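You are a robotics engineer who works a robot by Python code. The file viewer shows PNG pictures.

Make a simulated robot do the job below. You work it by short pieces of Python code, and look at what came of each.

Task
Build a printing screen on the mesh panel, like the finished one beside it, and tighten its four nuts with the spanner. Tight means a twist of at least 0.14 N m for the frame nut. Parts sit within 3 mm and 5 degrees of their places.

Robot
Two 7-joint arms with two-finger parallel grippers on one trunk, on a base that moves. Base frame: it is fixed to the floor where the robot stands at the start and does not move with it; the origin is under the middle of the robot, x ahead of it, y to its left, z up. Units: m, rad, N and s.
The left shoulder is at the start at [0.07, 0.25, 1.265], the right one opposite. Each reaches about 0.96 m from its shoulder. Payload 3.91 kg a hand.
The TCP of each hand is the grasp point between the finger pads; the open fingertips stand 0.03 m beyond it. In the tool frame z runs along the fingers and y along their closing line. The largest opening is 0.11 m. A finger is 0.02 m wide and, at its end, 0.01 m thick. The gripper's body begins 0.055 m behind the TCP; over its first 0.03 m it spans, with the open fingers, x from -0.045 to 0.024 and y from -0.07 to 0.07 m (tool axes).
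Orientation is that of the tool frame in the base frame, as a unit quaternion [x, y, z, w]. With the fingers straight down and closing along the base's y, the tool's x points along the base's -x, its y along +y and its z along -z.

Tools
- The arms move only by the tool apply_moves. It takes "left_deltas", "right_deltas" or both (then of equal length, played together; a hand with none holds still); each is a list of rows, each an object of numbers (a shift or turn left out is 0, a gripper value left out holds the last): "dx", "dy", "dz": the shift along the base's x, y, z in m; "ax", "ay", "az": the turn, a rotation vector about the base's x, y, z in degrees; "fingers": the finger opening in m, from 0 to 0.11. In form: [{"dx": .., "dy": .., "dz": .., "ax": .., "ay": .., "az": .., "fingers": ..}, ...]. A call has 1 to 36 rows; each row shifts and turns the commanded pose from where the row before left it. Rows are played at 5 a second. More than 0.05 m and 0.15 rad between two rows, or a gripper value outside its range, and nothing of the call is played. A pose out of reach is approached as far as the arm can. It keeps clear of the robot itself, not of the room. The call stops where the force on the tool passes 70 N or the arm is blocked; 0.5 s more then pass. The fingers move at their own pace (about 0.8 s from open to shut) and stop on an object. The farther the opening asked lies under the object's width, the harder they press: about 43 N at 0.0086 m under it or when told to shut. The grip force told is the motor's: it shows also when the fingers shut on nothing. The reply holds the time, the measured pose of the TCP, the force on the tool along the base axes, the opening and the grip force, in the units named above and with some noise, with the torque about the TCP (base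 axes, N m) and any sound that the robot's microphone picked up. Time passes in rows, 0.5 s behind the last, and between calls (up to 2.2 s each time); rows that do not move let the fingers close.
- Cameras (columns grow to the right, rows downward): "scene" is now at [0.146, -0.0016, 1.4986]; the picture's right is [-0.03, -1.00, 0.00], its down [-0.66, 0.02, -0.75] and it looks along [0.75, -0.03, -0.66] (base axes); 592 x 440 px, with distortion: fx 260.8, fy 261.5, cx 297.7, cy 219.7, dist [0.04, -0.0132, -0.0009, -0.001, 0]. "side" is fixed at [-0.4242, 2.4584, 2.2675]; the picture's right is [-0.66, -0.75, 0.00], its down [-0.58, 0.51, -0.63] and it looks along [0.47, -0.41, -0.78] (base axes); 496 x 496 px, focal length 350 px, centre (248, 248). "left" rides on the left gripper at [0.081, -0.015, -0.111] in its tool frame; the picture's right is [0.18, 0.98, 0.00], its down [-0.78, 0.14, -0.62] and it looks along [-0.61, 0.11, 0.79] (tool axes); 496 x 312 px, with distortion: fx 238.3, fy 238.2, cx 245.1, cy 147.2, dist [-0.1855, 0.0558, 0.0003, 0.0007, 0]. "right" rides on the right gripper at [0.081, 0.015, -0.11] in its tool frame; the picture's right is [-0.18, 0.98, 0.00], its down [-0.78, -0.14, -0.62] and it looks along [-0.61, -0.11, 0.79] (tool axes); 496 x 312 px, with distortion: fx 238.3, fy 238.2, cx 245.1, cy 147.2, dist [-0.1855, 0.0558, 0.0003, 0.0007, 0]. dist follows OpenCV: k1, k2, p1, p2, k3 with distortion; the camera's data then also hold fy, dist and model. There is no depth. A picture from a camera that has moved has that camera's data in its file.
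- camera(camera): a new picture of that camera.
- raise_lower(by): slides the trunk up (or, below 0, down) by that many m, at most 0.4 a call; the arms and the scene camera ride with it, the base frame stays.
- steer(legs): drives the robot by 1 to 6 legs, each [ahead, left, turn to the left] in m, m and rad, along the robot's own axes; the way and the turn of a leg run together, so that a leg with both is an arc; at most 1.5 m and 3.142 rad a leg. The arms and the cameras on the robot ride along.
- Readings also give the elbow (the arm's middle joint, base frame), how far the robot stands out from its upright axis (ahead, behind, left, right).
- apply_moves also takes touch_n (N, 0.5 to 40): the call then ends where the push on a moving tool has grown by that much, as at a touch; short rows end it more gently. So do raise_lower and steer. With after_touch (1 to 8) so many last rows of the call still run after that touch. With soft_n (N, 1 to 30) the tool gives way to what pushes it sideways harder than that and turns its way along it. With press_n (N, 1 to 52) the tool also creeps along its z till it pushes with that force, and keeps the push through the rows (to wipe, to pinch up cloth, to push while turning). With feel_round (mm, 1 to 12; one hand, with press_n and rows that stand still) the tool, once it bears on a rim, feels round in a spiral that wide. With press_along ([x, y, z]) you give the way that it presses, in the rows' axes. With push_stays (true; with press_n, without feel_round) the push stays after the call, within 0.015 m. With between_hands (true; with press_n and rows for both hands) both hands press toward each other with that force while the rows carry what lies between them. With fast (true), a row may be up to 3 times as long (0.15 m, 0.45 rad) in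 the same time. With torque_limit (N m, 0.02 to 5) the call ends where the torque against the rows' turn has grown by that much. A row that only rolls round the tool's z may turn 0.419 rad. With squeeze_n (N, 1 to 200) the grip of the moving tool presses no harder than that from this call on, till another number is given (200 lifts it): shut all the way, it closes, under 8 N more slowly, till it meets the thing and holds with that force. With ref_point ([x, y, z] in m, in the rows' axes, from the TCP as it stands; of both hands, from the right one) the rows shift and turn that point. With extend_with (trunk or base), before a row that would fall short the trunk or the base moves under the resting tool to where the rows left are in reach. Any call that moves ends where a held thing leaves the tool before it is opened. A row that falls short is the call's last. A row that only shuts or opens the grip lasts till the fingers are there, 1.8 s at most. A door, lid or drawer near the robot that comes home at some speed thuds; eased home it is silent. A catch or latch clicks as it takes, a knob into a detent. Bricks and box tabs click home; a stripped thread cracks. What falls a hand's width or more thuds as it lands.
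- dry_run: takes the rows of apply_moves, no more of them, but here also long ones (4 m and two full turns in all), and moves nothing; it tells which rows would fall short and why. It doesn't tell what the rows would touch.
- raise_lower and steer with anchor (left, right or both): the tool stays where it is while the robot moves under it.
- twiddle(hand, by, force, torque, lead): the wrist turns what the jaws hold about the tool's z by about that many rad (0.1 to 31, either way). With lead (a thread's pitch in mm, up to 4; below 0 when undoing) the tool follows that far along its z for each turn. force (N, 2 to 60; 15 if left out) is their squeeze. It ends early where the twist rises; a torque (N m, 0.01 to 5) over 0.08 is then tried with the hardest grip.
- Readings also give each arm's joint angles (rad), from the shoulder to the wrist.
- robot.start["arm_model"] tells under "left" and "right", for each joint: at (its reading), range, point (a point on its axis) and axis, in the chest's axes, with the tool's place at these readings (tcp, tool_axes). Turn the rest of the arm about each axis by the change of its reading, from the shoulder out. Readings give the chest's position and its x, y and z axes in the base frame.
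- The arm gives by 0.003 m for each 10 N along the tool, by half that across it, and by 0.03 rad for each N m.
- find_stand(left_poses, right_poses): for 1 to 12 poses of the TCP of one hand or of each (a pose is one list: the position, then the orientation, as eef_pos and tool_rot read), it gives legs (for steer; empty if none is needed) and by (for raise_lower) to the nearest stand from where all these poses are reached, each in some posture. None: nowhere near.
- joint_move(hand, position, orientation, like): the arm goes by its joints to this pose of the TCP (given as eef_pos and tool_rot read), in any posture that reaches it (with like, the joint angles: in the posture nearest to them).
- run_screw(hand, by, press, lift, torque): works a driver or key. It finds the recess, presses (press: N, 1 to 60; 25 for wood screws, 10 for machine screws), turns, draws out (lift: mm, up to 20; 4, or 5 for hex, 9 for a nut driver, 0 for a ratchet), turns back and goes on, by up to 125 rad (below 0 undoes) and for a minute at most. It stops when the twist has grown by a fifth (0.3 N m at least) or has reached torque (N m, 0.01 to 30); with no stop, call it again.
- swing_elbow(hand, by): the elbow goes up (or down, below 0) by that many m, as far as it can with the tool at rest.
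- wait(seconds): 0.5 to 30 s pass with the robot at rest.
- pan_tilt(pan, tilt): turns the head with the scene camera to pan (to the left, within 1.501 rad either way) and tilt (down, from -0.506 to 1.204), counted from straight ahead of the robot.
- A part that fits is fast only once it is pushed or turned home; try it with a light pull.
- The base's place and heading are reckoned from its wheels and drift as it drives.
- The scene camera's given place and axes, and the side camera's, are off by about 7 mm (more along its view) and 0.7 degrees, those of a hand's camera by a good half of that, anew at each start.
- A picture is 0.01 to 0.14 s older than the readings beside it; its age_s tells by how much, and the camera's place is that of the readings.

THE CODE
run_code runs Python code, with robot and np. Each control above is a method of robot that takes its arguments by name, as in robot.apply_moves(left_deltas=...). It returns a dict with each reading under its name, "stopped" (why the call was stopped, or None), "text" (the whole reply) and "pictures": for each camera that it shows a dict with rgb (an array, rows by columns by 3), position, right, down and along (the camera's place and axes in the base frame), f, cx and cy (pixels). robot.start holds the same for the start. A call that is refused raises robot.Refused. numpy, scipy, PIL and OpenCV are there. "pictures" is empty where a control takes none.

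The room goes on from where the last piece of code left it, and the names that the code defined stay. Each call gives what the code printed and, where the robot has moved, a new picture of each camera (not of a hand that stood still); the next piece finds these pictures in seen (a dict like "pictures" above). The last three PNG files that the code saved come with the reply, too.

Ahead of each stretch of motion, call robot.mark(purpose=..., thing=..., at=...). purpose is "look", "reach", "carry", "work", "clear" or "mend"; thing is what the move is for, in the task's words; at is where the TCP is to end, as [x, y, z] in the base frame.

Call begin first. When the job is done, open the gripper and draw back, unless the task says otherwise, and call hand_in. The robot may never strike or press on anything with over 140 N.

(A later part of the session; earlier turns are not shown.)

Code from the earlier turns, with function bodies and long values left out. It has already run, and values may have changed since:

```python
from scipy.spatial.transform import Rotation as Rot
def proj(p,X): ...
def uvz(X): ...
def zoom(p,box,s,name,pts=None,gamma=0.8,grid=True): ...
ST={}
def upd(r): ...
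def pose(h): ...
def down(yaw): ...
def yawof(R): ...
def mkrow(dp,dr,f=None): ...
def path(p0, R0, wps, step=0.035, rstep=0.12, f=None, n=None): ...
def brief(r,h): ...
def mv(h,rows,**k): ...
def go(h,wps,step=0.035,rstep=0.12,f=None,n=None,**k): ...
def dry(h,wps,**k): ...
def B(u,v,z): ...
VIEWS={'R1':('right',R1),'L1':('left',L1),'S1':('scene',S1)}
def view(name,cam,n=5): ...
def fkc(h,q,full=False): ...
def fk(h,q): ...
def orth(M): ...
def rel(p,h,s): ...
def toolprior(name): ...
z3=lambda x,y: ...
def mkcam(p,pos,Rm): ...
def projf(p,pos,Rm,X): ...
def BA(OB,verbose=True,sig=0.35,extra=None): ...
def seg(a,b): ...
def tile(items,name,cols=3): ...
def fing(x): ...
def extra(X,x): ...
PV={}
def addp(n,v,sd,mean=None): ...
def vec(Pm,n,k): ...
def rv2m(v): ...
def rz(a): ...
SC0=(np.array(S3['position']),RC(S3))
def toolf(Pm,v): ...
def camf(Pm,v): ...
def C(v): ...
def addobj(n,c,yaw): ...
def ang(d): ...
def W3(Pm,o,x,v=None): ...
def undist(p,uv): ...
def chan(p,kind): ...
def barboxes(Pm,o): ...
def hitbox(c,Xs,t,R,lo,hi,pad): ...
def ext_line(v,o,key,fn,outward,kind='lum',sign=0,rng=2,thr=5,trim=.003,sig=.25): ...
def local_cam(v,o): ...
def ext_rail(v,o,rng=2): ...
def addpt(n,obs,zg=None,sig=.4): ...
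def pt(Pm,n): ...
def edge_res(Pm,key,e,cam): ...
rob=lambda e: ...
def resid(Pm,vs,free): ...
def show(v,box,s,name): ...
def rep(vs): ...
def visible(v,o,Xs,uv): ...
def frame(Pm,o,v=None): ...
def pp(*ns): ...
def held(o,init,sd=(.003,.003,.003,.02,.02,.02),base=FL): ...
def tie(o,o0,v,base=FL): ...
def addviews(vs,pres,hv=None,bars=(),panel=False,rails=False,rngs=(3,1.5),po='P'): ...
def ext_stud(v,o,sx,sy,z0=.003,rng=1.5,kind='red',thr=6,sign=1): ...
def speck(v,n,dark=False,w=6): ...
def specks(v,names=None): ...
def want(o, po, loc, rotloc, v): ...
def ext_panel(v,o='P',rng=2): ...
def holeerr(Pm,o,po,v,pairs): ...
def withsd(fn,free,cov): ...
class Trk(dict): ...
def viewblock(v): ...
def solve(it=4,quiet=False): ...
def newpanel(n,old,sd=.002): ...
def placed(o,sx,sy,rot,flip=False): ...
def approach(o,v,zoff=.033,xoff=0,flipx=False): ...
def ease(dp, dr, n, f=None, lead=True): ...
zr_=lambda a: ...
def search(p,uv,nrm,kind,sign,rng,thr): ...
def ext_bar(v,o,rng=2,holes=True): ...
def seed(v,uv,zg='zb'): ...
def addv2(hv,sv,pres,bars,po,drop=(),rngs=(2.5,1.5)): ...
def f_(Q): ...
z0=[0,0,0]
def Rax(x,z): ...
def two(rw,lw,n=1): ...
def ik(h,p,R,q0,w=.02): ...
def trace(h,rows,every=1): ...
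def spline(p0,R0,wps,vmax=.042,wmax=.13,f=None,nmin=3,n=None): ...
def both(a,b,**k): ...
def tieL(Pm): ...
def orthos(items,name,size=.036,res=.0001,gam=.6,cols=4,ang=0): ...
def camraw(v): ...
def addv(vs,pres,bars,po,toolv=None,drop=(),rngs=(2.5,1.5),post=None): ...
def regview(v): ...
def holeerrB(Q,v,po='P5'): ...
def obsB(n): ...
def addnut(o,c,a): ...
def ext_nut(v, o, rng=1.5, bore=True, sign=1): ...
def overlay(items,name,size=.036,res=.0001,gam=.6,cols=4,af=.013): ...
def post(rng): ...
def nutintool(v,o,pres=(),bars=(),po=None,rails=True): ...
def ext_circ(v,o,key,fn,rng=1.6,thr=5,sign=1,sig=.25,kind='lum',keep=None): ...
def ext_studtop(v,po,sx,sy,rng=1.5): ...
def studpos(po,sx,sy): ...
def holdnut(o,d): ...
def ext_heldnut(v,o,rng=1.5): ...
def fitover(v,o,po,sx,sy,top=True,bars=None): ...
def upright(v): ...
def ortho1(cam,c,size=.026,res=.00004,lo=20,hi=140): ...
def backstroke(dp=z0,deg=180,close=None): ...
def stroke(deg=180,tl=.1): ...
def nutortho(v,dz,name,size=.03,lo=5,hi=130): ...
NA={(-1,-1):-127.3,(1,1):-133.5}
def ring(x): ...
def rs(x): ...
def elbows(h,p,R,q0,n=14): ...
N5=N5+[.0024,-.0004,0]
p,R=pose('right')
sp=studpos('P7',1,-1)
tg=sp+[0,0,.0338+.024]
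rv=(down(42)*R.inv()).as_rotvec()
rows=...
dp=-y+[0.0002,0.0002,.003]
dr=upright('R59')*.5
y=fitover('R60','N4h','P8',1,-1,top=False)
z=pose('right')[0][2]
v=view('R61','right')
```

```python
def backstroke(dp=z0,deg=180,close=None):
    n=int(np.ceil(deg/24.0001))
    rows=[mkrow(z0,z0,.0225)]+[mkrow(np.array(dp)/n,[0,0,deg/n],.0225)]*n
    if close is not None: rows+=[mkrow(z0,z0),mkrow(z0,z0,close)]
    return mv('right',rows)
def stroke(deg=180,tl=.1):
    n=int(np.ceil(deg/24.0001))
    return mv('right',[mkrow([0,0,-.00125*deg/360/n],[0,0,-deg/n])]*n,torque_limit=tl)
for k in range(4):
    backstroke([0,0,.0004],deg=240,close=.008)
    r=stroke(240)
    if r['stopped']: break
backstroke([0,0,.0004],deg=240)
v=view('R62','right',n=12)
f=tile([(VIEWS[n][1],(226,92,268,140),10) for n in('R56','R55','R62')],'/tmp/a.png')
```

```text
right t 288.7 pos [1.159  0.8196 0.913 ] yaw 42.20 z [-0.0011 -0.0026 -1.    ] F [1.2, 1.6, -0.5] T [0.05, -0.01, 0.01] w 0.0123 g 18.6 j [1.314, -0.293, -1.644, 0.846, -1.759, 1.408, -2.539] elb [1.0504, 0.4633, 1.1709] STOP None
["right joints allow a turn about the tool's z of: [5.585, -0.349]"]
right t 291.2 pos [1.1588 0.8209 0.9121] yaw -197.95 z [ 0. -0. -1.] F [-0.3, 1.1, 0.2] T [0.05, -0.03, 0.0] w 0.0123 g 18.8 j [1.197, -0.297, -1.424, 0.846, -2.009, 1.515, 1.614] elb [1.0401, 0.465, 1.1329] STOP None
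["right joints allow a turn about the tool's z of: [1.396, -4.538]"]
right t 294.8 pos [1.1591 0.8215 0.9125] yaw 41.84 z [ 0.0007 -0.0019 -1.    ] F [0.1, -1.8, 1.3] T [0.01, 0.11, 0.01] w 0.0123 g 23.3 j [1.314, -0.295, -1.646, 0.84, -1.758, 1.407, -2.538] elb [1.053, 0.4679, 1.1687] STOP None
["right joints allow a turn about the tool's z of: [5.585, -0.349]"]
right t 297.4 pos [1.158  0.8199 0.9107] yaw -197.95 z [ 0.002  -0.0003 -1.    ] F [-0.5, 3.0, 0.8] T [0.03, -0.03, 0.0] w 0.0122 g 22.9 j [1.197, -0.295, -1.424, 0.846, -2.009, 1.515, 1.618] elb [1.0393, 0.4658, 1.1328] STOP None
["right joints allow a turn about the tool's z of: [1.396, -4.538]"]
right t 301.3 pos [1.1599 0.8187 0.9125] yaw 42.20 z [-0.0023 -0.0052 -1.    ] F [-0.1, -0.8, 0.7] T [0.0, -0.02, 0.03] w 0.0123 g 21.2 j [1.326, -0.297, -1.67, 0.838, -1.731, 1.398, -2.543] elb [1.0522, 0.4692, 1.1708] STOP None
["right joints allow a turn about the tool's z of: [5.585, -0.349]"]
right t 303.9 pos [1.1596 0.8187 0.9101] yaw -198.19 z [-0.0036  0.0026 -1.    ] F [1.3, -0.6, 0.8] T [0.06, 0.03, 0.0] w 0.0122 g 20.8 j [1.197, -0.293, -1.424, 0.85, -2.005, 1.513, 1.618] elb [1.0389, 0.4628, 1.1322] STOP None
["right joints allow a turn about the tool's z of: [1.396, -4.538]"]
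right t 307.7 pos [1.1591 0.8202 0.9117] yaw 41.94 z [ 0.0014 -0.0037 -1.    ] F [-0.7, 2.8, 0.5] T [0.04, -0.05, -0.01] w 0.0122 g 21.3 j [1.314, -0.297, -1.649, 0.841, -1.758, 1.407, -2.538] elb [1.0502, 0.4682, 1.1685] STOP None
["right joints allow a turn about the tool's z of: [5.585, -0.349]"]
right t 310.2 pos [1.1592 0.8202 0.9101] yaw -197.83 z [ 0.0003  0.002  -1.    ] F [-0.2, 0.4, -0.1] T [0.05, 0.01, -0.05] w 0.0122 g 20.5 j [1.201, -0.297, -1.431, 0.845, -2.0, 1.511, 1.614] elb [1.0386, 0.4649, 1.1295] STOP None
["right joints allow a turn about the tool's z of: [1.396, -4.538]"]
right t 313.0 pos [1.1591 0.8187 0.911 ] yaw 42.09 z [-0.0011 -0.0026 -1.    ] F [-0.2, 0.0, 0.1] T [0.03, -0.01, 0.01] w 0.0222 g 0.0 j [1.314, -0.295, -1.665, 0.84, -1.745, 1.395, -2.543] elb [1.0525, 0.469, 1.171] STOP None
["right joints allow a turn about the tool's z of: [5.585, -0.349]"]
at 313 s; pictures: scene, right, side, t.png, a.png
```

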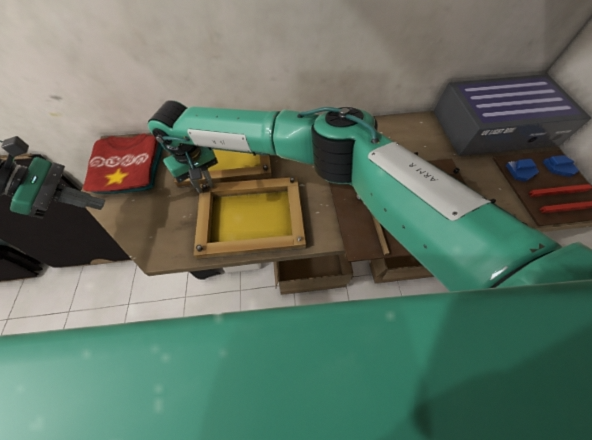

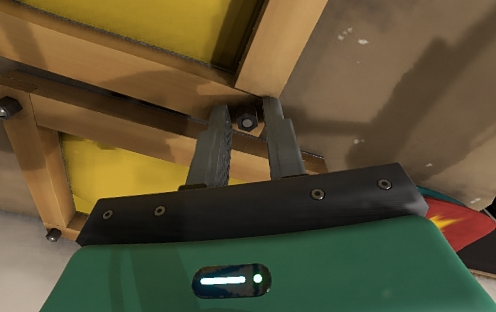

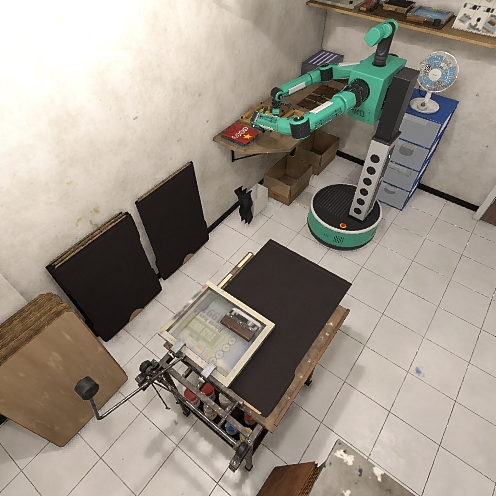

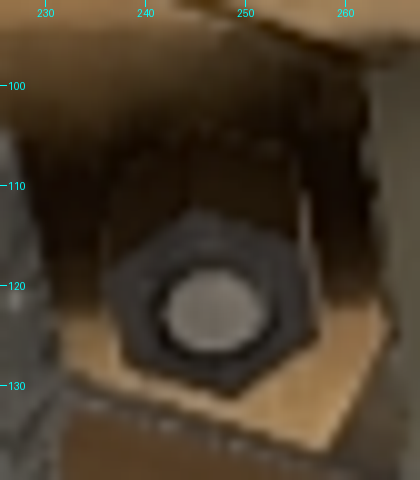

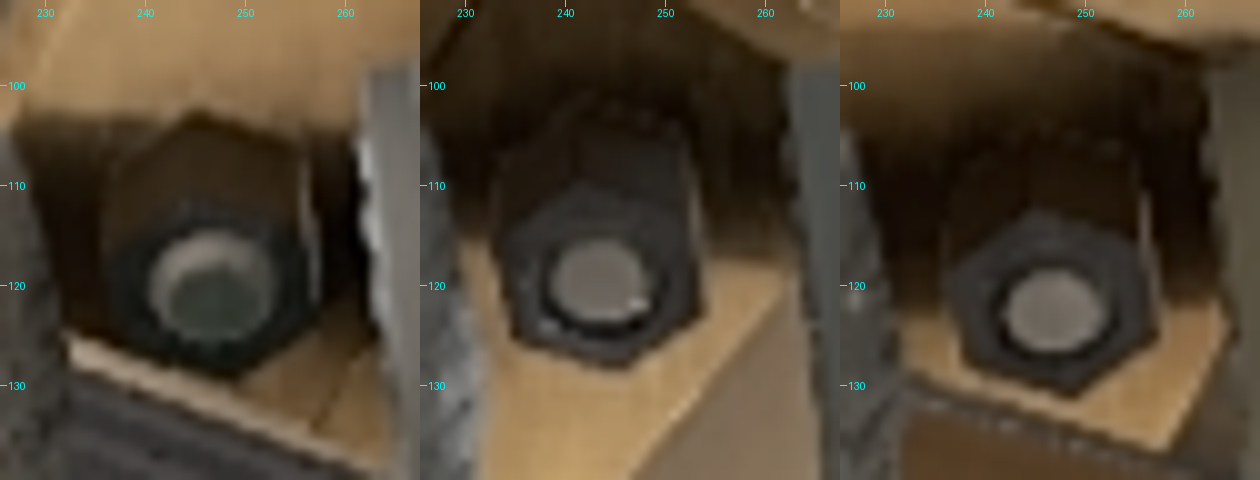

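```python
mv('right',[mkrow([.0004,.0006,0],z0,.009)])
r=stroke(168,tl=.07)
if not r['stopped']:
    r=upd(robot.twiddle(hand='right',by=3.0,force=12,torque=.05,lead=1.25));brief(r,'right')
v=view('R63','right',n=12)
f=tile([(VIEWS[n][1],(226,92,268,140),10) for n in('R45','R56','R63')],'/tmp/a.png')
```

```text
right t 313.6 pos [1.1593 0.8189 0.9108] yaw 42.09 z [-0.0011 -0.0026 -1.    ] F [-1.1, -0.3, -0.2] T [-0.01, 0.06, -0.01] w 0.0127 g 16.5 j [1.314, -0.298, -1.665, 0.833, -1.744, 1.396, -2.545] elb [1.0506, 0.468, 1.1685] STOP None
["right joints allow a turn about the tool's z of: [5.585, -0.349]"]
right t 315.5 pos [1.1621 0.8206 0.9094] yaw -126.00 z [-0.0045 -0.     -1.    ] F [1.6, -0.9, 2.1] T [-0.01, -0.03, -0.01] w 0.0127 g 16.5 j [1.253, -0.297, -1.527, 0.833, -1.887, 1.464, 0.37] elb [1.0487, 0.4661, 1.146] STOP None
["right joints allow a turn about the tool's z of: [2.618, -3.316]"]
right t 328.2 pos [1.1577 0.819  0.909 ] yaw -111.86 z [-0.0016 -0.0083 -1.    ] F [-0.1, 0.8, 0.2] T [0.02, 0.02, 0.01] w 0.0217 g 0.0 j [1.271, -0.295, -1.566, 0.836, -1.848, 1.452, 0.133] elb [1.0471, 0.4654, 1.1535] STOP the twist at the wrist rose to the torque asked for
['fingers rolled: 0.663', 'strokes: 2', 'stopped: the twist at the wrist rose to the torque asked for']
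at 328 s; pictures: scene, right, side, t.png, a.png
```

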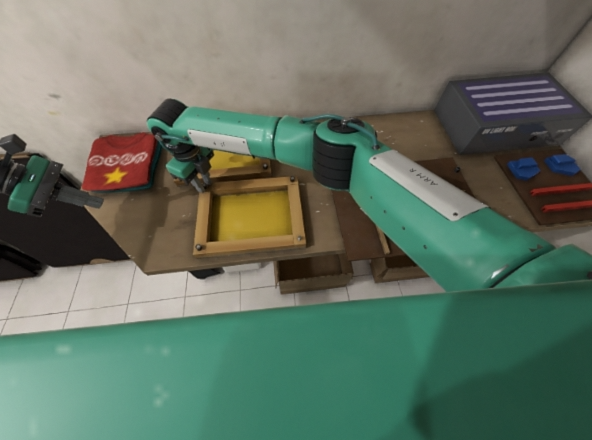

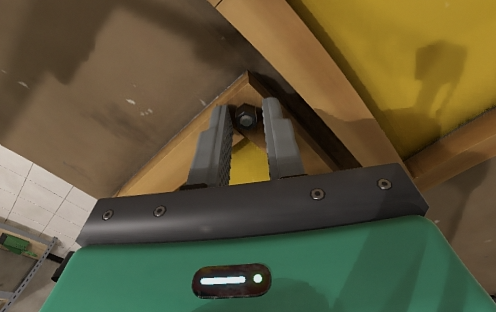

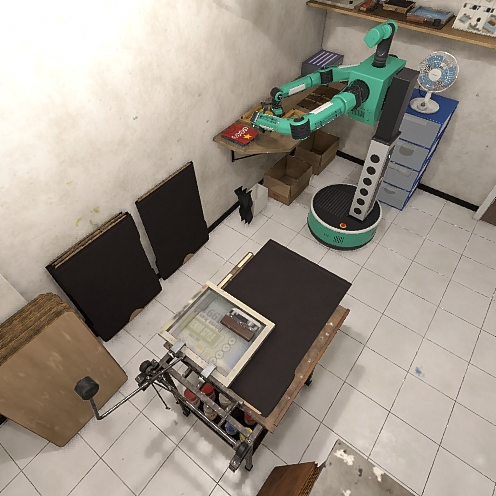

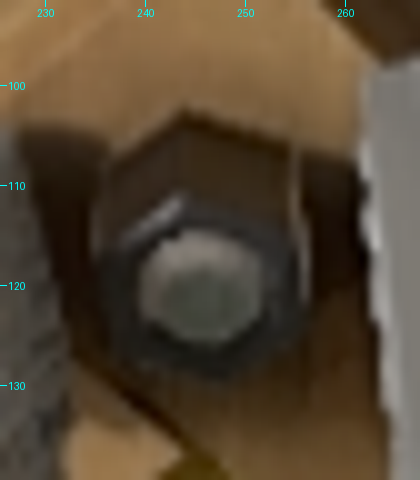

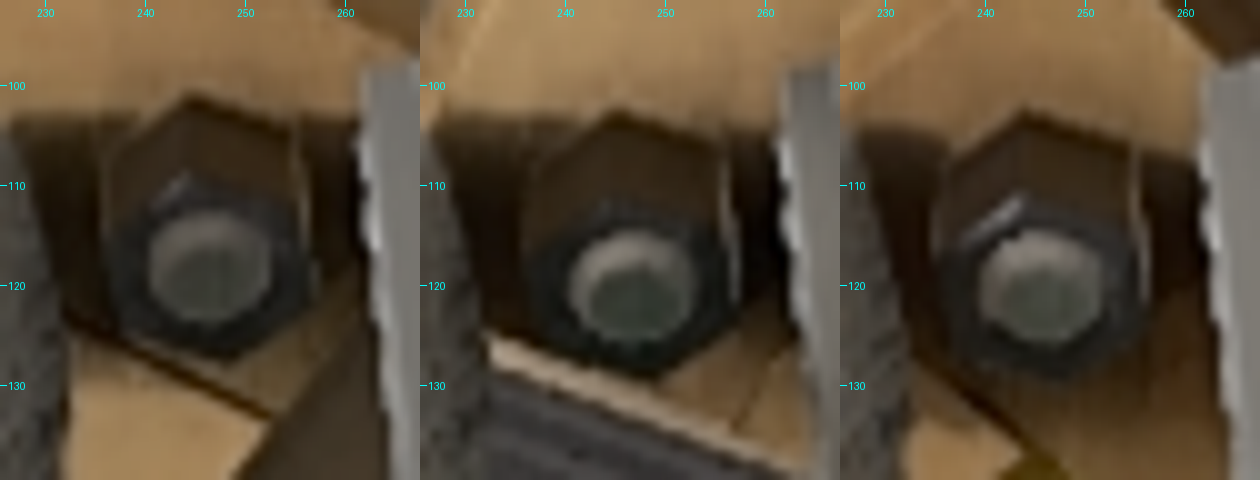

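```python
NA[(1,-1)]=-111.9
s=view('S63','scene',n=8);regview('S63') if False else None
cs=C('S49') if 'vS49_0' in PV else None
m=vec(PV,'mscene',6);cs=mkcam(s,SC0[0]+m[:3],rv2m(m[3:])@SC0[1])
f=zoom(s,(410,60,592,200),7,'/tmp/a.png',pts=proj(cs,np.array([N5,B(1.36,-.21,.85),B(1.36,-.21,1.0),B(1.36,-.21,.95)])))
```

```text
at 328 s; pictures: a.png
```

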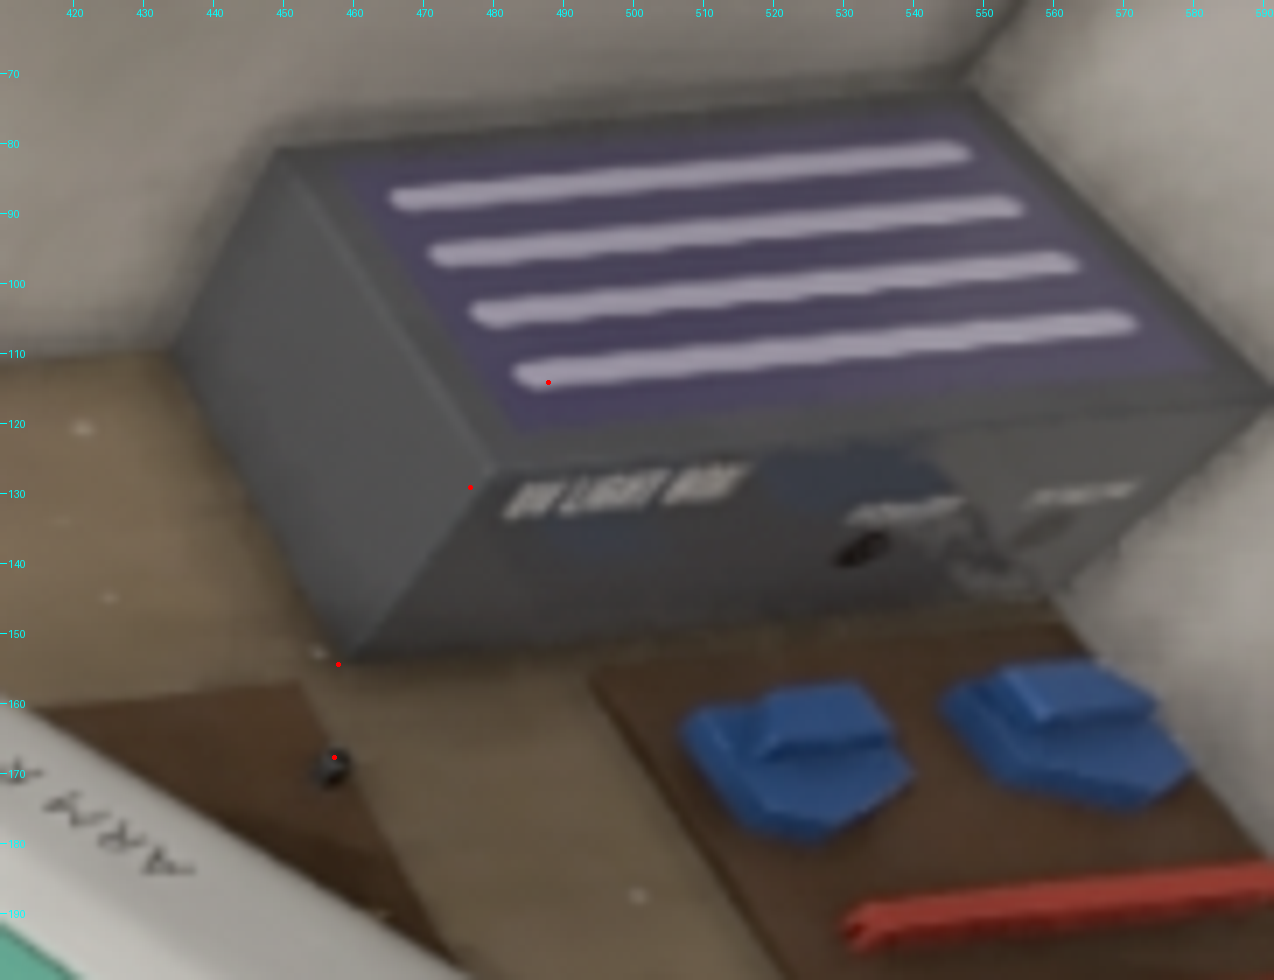

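```python
p,R=pose('right')
tg=N5+[0,0,.022+.04]
rv=(down(-27)*R.inv()).as_rotvec()
rows=spline(p,R,[(p+[0,0,.03],[0,0,0]),(p+[.01,-.07,.06],rv*.1),(tg+[-0.02,.10,.015],rv*.92),(tg,rv)],f=None,vmax=.04)
for r_ in rows[2:]: r_['fingers']=.025
print(len(rows));trace('right',rows,5)
robot.mark(purpose='reach',thing='frame nut',at=[float(x) for x in N5+[0,0,.022]])
mv('right',rows);print(uvz(np.array(ST['right_elbow'])))
v=view('R64','right',n=10);zoom(v,(0,0,496,312),2,'/tmp/a.png',grid=False)
cam=camraw('R64');ortho1(cam,N5).save('/tmp/b.png')
```

```text
21
right 0 [ 1.29 -0.3  -1.55  0.83 -1.84  1.48  0.13] err 0.000 elbow [1.12 0.26 1.16]
right 5 [ 1.35  0.19 -1.54  1.42 -1.79  1.53 -0.16] err 0.000 elbow [1.14 0.07 1.18]
right 10 [ 1.35  0.62 -1.56  1.66 -1.76  1.47 -0.81] err 0.000 elbow [ 1.08 -0.1   1.19]
right 15 [ 1.35  0.97 -1.57  1.62 -1.71  1.39 -1.6 ] err 0.000 elbow [ 0.99 -0.19  1.21]
right 20 [ 1.31  1.11 -1.57  1.34 -1.63  1.32 -2.26] err 0.000 elbow [ 0.94 -0.23  1.22]
right t 333.4 pos [1.3016 0.0861 0.9332] yaw -27.07 z [-0.0063 -0.0005 -1.    ] F [0.4, -1.1, 0.0] T [0.06, -0.02, 0.02] w 0.0248 g 0.1 j [1.333, 1.117, -1.58, 1.354, -1.625, 1.335, -2.251] elb [0.9643, -0.0463, 1.214] STOP None
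["right joints allow a turn about the tool's z of: [5.236, -0.698]"]
[ 0.9377 -0.2294  1.214 ]
at 333 s; pictures: scene, right, side, a.png, b.png
```

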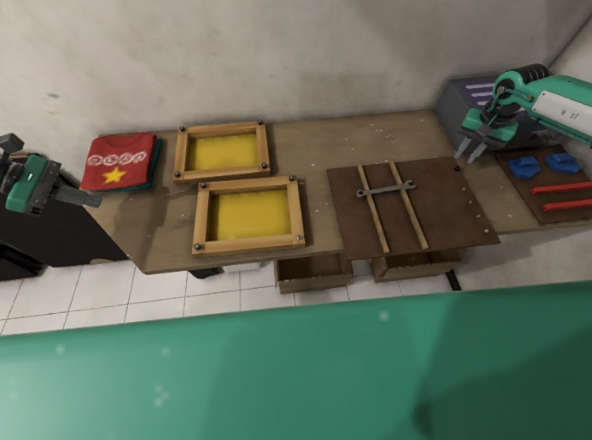

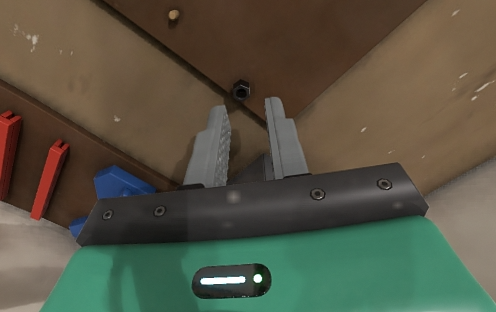

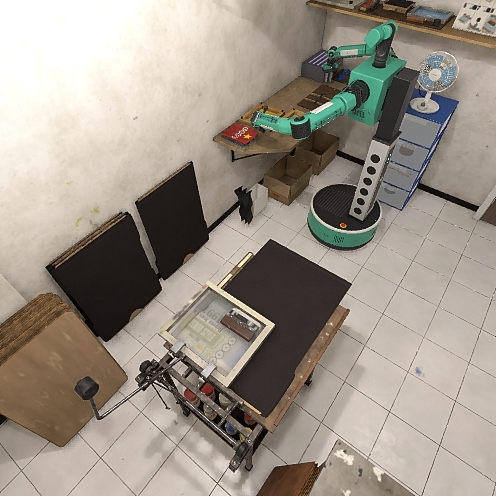

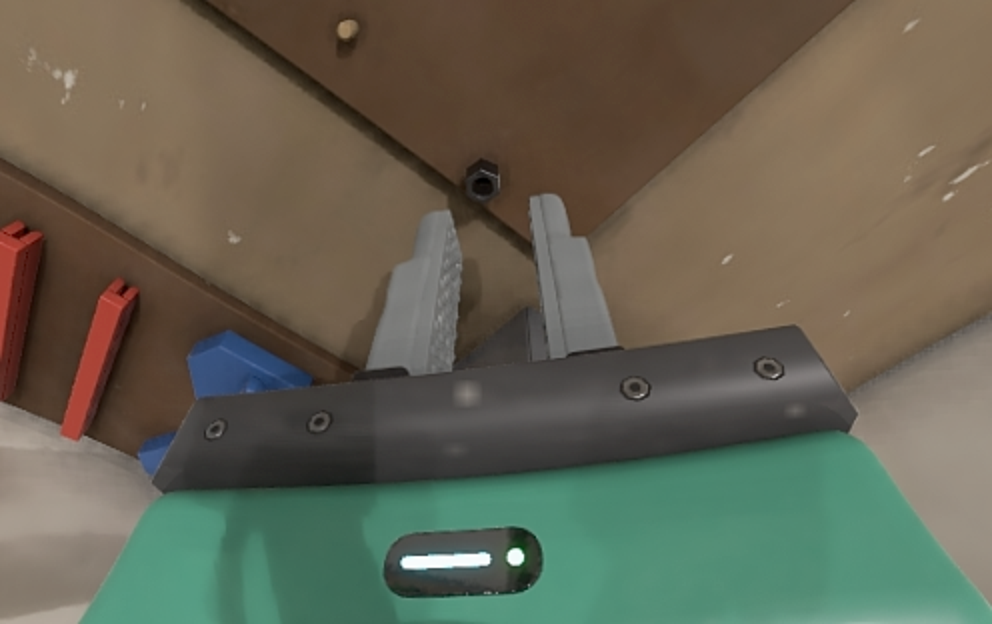

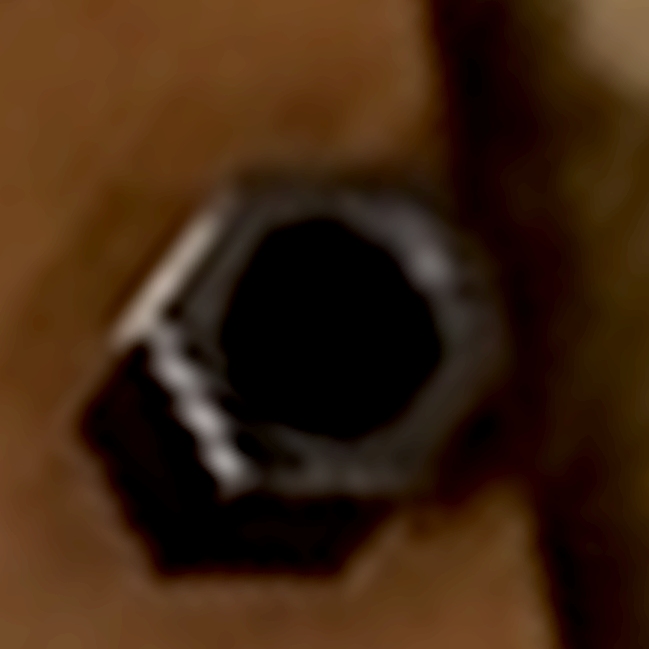

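```python
addnut('N5',N5+[-.0002,-.0002,0],30);addp('N5a',np.radians(30),.03)
d=nutintool('R64','N5',rails=False);pp('N5x','N5y','N5a')
t,R_=toolf(PV,'R64');p,R=pose('right')
dp=frame(PV,'N5')[0]+[0,0,.022]-t;dr=(down(-30)*Rot.from_matrix(R_).inv()).as_rotvec();print(dp,np.degrees(dr))
mv('right',ease(dp*[.75,.75,1],dr*[.5,.5,1],5,f=.025))
v=view('R65','right');d=nutintool('R65','N5',rails=False);overlay([('R65','N5')],'/tmp/a.png',cols=1)
```

```text
R64 [-0.08  0.11  0.05] [0.   0.   0.01] N5.bore:22:0.04/0.65 N5.f0:4:-0.75/0.72 N5.f1:4:0.03/0.05 N5.f2:4:-0.13/0.04 N5.f3:4:0.11/0.09 N5.f4:4:-1.08/0.56 N5.f5:3:0.25/0.89
nut top in tool [ 1.3328 -4.2267 63.0108] [ -0.0377  -0.3836 -56.2026]
{'N5x': (1298.2, 0.39), 'N5y': (81.96, 0.4), 'N5a': (29.242, 1.49)}
[-0.0035 -0.0032 -0.041 ] [ 0.0337 -0.3686 -3.0396]
right t 334.7 pos [1.2976 0.0795 0.8914] yaw -29.77 z [-0.0053  0.0035 -1.    ] F [-0.9, -0.2, 0.0] T [0.0, 0.0, 0.01] w 0.0248 g 0.1 j [1.265, 1.101, -1.587, 1.314, -1.628, 1.253, -2.225] elb [0.9621, -0.0377, 1.1997] STOP None
["right joints allow a turn about the tool's z of: [5.236, -0.698]"]
R65 [0.51 0.29 0.12] [ 0.01 -0.01  0.  ] N5.bore:22:-0.10/0.18 N5.f0:4:0.09/0.15 N5.f1:4:0.22/0.05 N5.f2:4:0.05/0.05 N5.f3:4:0.19/0.00 N5.f5:4:0.28/0.05
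nut top in tool [ 1.3683  2.1512 21.8379] [  0.3028  -0.2626 -58.6563]
at 335 s; pictures: scene, right, side, a.png
```

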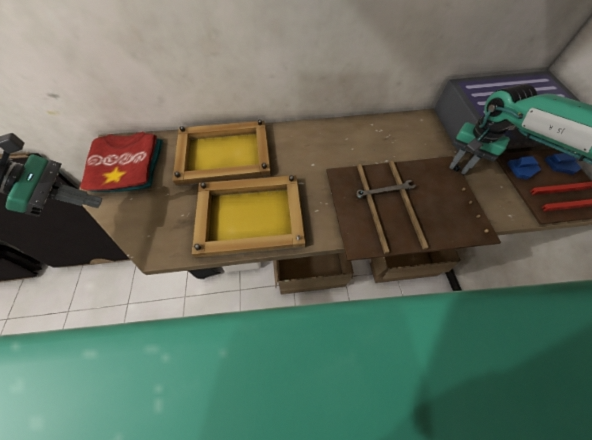

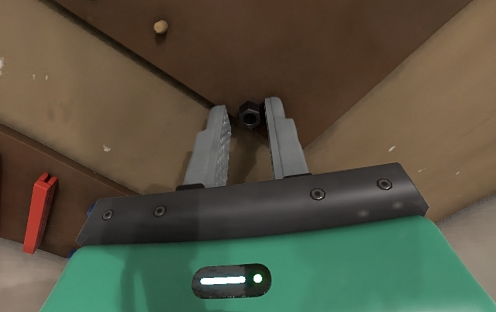

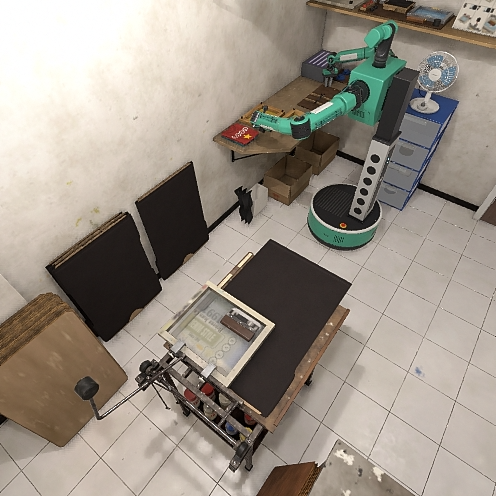

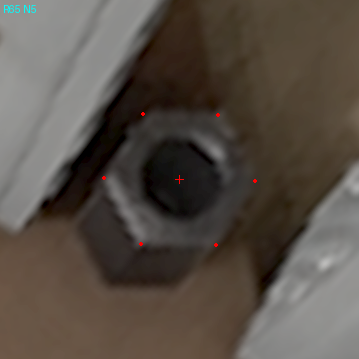

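```python
t,R_=toolf(PV,'R65');dp=R_@(d*[.8,.7,0])
mv('right',[mkrow(dp*[1,1,0],[0,0,-1.2]),mkrow(z0,z0),mkrow(z0,z0,0.0)])
holdnut('N5h',np.array([.0002,0,d[2]]));addp('hN5h0',.0002,.0008)
assert .0105<ST['right_width']<.0135
p,R=pose('right')
sp=studpos('P8',-1,1);print(sp,uvz(sp))
tg=sp+[0,0,.0338+.024]
rv=(down(45)*R.inv()).as_rotvec()
rows=spline(p,R,[(p+[0,0,.025],[0,0,0]),(p+[-.035,.06,.06],rv*.06),(tg+[0.04,-.07,.02],rv*.88),(tg,rv)],f=None)
print(len(rows));trace('right',rows+[mkrow([0,0,-.003],[0,0,-24])]*10,3)
```

```text
right t 335.7 pos [1.2966 0.0815 0.8911] yaw -31.47 z [-0.0033  0.003  -1.    ] F [0.4, -0.5, -0.4] T [0.01, 0.01, 0.01] w 0.0118 g 43.1 j [1.264, 1.101, -1.587, 1.318, -1.63, 1.255, -2.19] elb [0.9635, -0.0389, 1.1981] STOP None
["right joints allow a turn about the tool's z of: [5.061, -0.698]"]
[1.0216 0.5397 0.8875] [1.1058 0.3348 0.8875]
15
right 0 [ 1.28  1.1  -1.58  1.33 -1.63  1.28 -2.19] err 0.000 elbow [ 0.94 -0.22  1.21]
right 3 [ 1.34  1.14 -1.58  1.66 -1.69  1.36 -2.03] err 0.000 elbow [ 0.93 -0.23  1.22]
right 6 [ 1.35  1.06 -1.6   1.91 -1.75  1.4  -2.03] err 0.000 elbow [ 0.96 -0.21  1.22]
right 9 [ 1.36  0.87 -1.63  2.07 -1.8   1.44 -2.1 ] err 0.000 elbow [ 1.02 -0.17  1.21]
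right 12 [ 1.36  0.6  -1.66  2.11 -1.83  1.48 -2.11] err 0.000 elbow [ 1.08 -0.09  1.19]
right 15 [ 1.28  0.45 -1.65  2.07 -1.9   1.52 -1.7 ] err 0.000 elbow [ 1.11 -0.03  1.16]
right 18 [ 1.14  0.45 -1.52  2.06 -1.98  1.63 -0.49] err 0.000 elbow [ 1.09 -0.04  1.11]
right 21 [ 0.96  0.44 -1.36  2.05 -2.09  1.76  0.69] err 0.000 elbow [ 1.06 -0.03  1.06]
right 24 [ 0.75  0.38 -1.15  2.04 -2.26  1.91  1.81] err 0.000 elbow [ 1.02 -0.01  0.99]
at 336 s; pictures: scene, right, side
```

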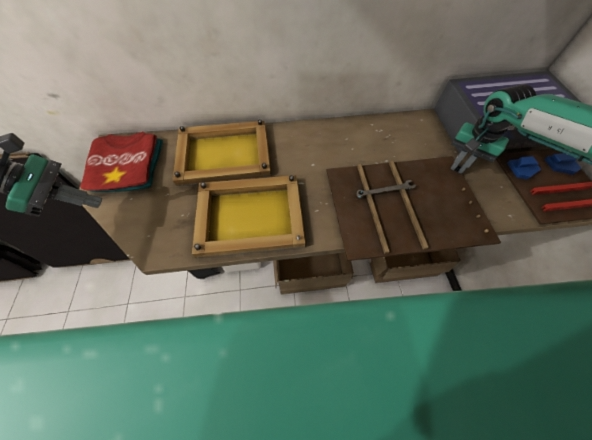

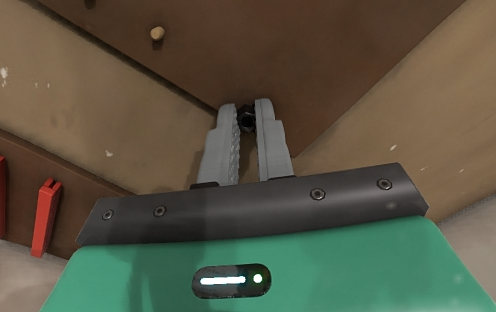

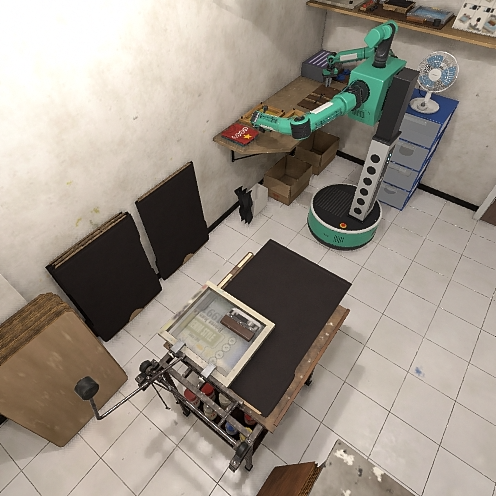

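```python
rv=(down(62)*R.inv()).as_rotvec()
rows=spline(p,R,[(p+[0,0,.025],[0,0,0]),(p+[-.035,.06,.06],rv*.08),(tg+[0.04,-.07,.02],rv*.88),(tg,rv)],f=None)
robot.mark(purpose='carry',thing='frame nut',at=[float(x) for x in sp+[0,0,.028]])
mv('right',rows)
v=view('R66','right');s=view('S66','scene')
newpanel('P9','P8',.003)
y=fitover('R66','N5h','P9',-1,1)
pp('P8x','P8y','P8a','P9x','P9y','P9a')
show('R66',(100,0,400,220),4,'/tmp/a.png')
orthos([('R66',studpos('P9',-1,1)),('R66',frame(PV,'N5h','R66')[0])],'/tmp/b.png',cols=2)
```

```text
right t 339.4 pos [1.0203 0.5398 0.9489] yaw 62.10 z [-0.0076  0.0048 -1.    ] F [-1.1, 0.6, -0.3] T [-0.02, 0.02, 0.02] w 0.0118 g 43.0 j [1.339, 0.457, -1.674, 2.096, -1.854, 1.494, -2.393] elb [1.0953, 0.1775, 1.1763] STOP None
["right joints allow a turn about the tool's z of: [5.585, -0.698]"]
R66 [ 0.51 -0.23  0.3 ] [ 0.01 -0.03  0.04] Adp.side-1:14:-0.03/0.11 Adp.end-1:9:0.03/0.27 Cbp.side1:9:0.02/0.05 P9.top-11:13:-0.04/0.17 P9.st-111:4:-0.23/0.31 P9.st-11-1:4:0.29/0.31 N5h.f0:4:-0.00/0.00 N5h.f2:4:0.05/0.05 N5h.f5:3:-0.00/0.00
nut bottom - stud top [ 1.6363  2.2602 28.9667] [0.2557 0.307  0.6403] in hand [-0.7484 -0.0728 21.7423]
{'P8x': (1090.35, 0.32), 'P8y': (680.67, 0.23), 'P8a': (101.23, 0.084), 'P9x': (1089.35, 0.39), 'P9y': (678.71, 0.25), 'P9a': (100.773, 0.1)}
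at 339 s; pictures: scene, right, side, a.png, b.png
```

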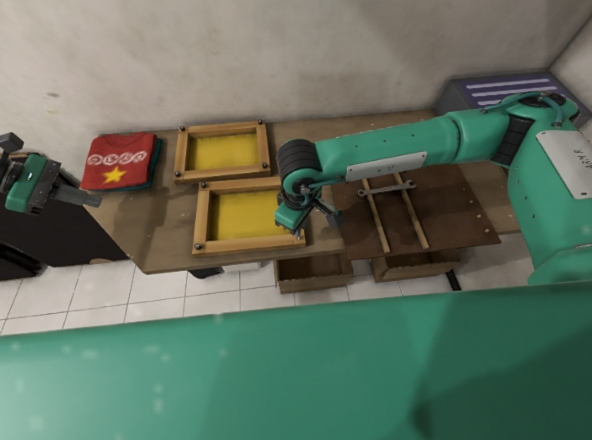

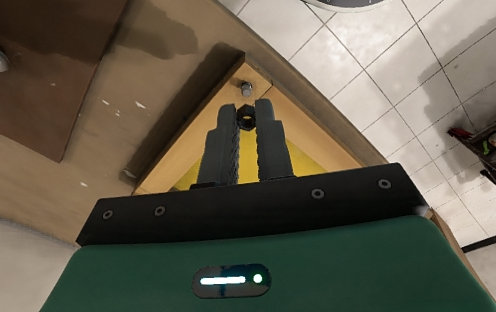

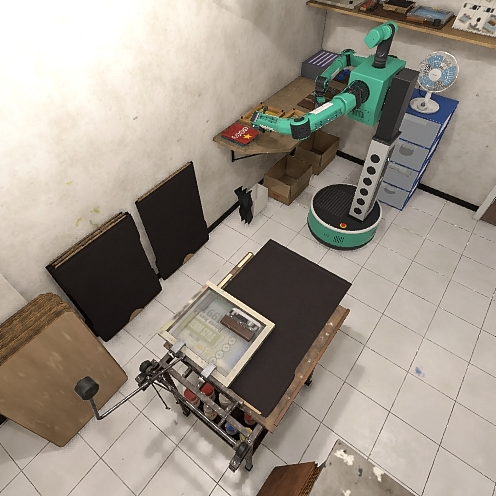

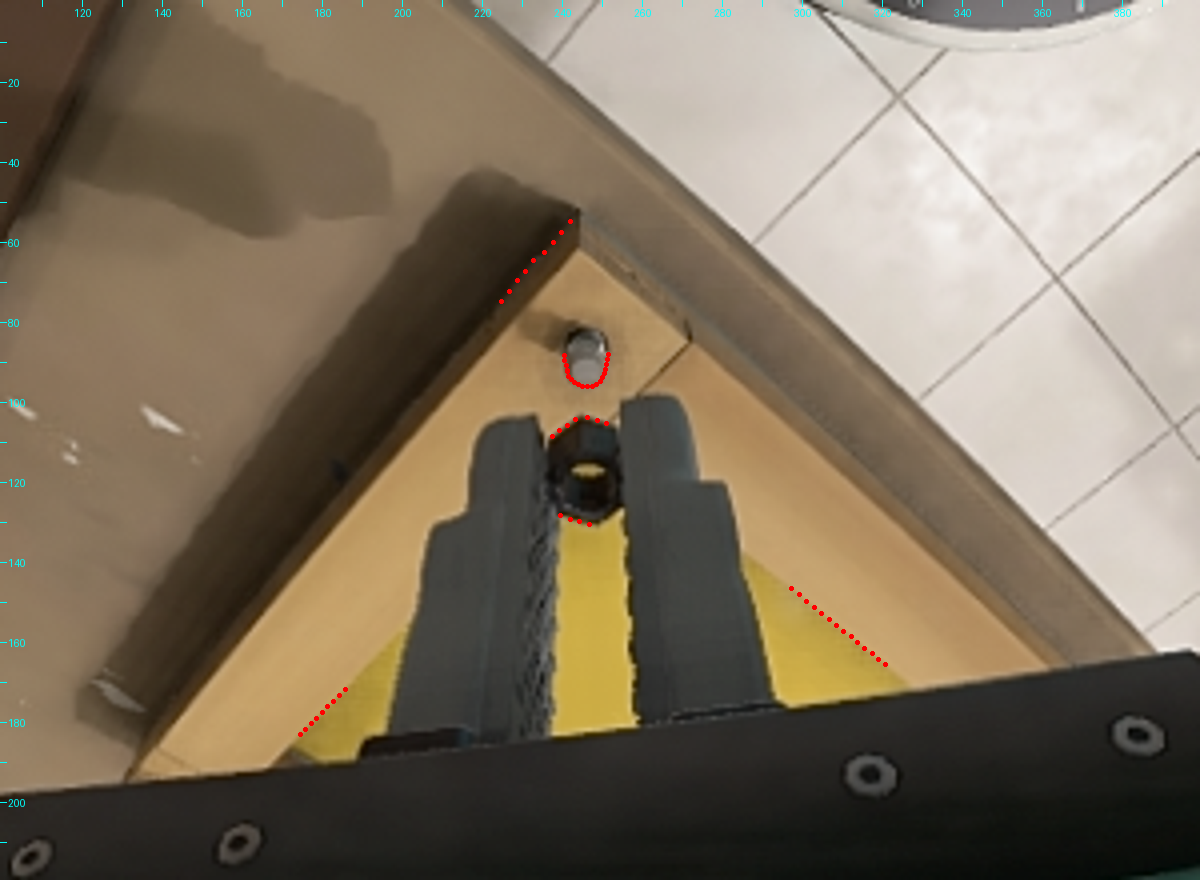

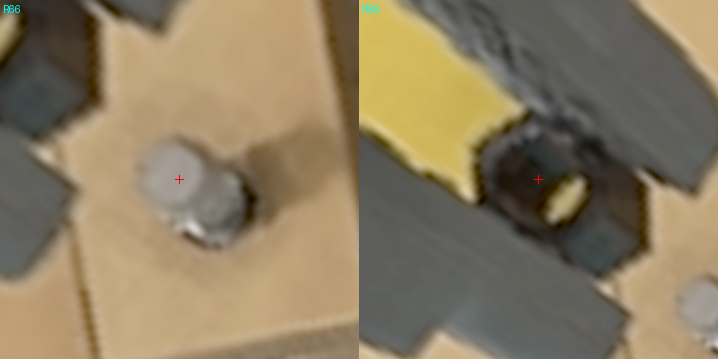

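```python
dp=-y*[.85,.85,1]+[0.0002,0.0002,.0035];dr=upright('R66')*.5
mv('right',ease(dp,dr,4))
v=view('R67','right');y=fitover('R67','N5h','P9',-1,1,top=False)
show('R67',(150,40,330,200),6,'/tmp/a.png')
```

```text
right t 341.0 pos [1.02   0.5382 0.9223] yaw 62.10 z [ 0.0024  0.0038 -1.    ] F [0.3, 1.3, 5.0] T [0.06, 0.01, 0.03] w 0.0118 g 42.9 j [1.302, 0.457, -1.71, 2.075, -1.915, 1.463, -2.398] elb [1.0931, 0.1772, 1.1578] STOP None
["right joints allow a turn about the tool's z of: [5.585, -0.698]"]
R67 [ 0.15  0.47 -0.28] [0.02 0.02 0.09] Adp.end-1:10:0.04/0.28 N5h.f0:4:-0.05/0.12 N5h.f2:4:-0.05/0.08 N5h.f5:3:-0.40/0.14
nut bottom - stud top [2.0727 1.5723 1.9592] [0.4142 0.3007 0.6128] in hand [-0.826  -0.108  21.7725]
at 341 s; pictures: scene, right, side, a.png
```

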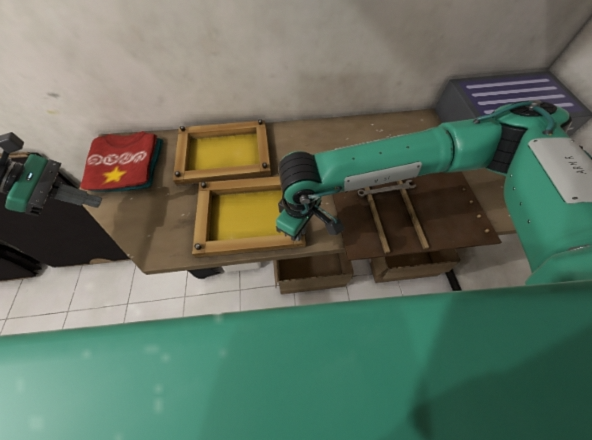

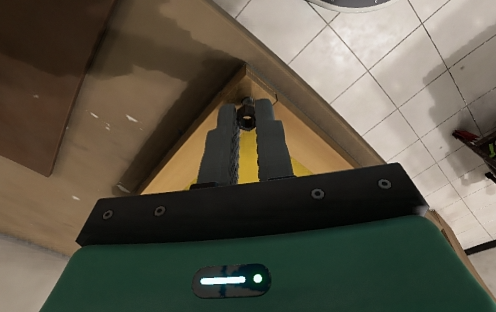

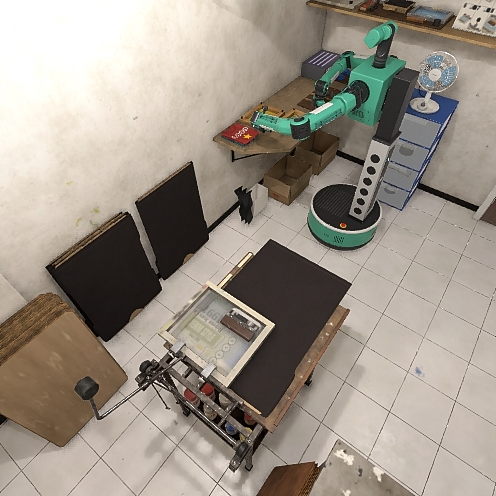

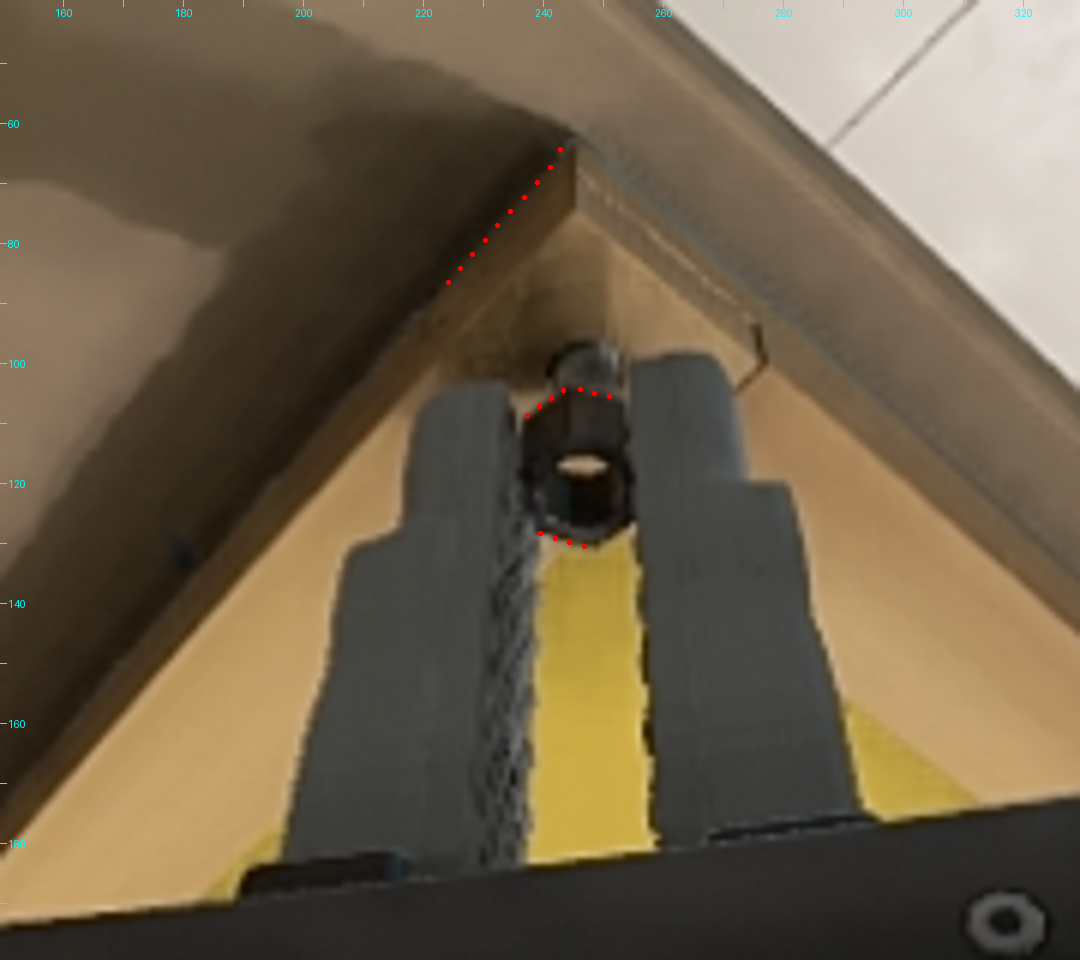

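```python
t,R_=toolf(PV,'R67');dp=R_@np.array([.0025,.0009,0]);print(dp)
mv('right',[mkrow([0,0,.003],z0),mkrow(dp*[1,1,0],z0)])
v=view('R68','right',n=10);y=fitover('R68','N5h','P9',-1,1,top=False)
f=tile([(VIEWS[n][1],(226,88,268,136),10) for n in('R50','R60','R68')],'/tmp/a.png')
```

```text
[-0.002  -0.0018 -0.    ]
right t 341.8 pos [1.0195 0.5356 0.9228] yaw 62.10 z [ 0.0017  0.001  -1.    ] F [0.0, 0.0, -0.4] T [-0.04, -0.01, -0.01] w 0.0118 g 42.5 j [1.304, 0.461, -1.71, 2.084, -1.915, 1.464, -2.393] elb [1.0935, 0.1769, 1.1589] STOP None
["right joints allow a turn about the tool's z of: [5.585, -0.698]"]
R68 [-0.41  1.44  0.63] [ 0.02 -0.02  0.04] Adp.top1:30:0.01/0.11 Adp.end-1:9:0.01/0.16 N5h.f0:4:-0.05/0.18 N5h.f2:4:-0.00/0.04 N5h.f5:3:-0.10/0.29
nut bottom - stud top [ 0.1338 -0.571   3.2833] [0.2969 0.2881 0.5993] in hand [-0.8725 -0.0987 21.7871]
at 342 s; pictures: scene, side, t.png, a.png
```

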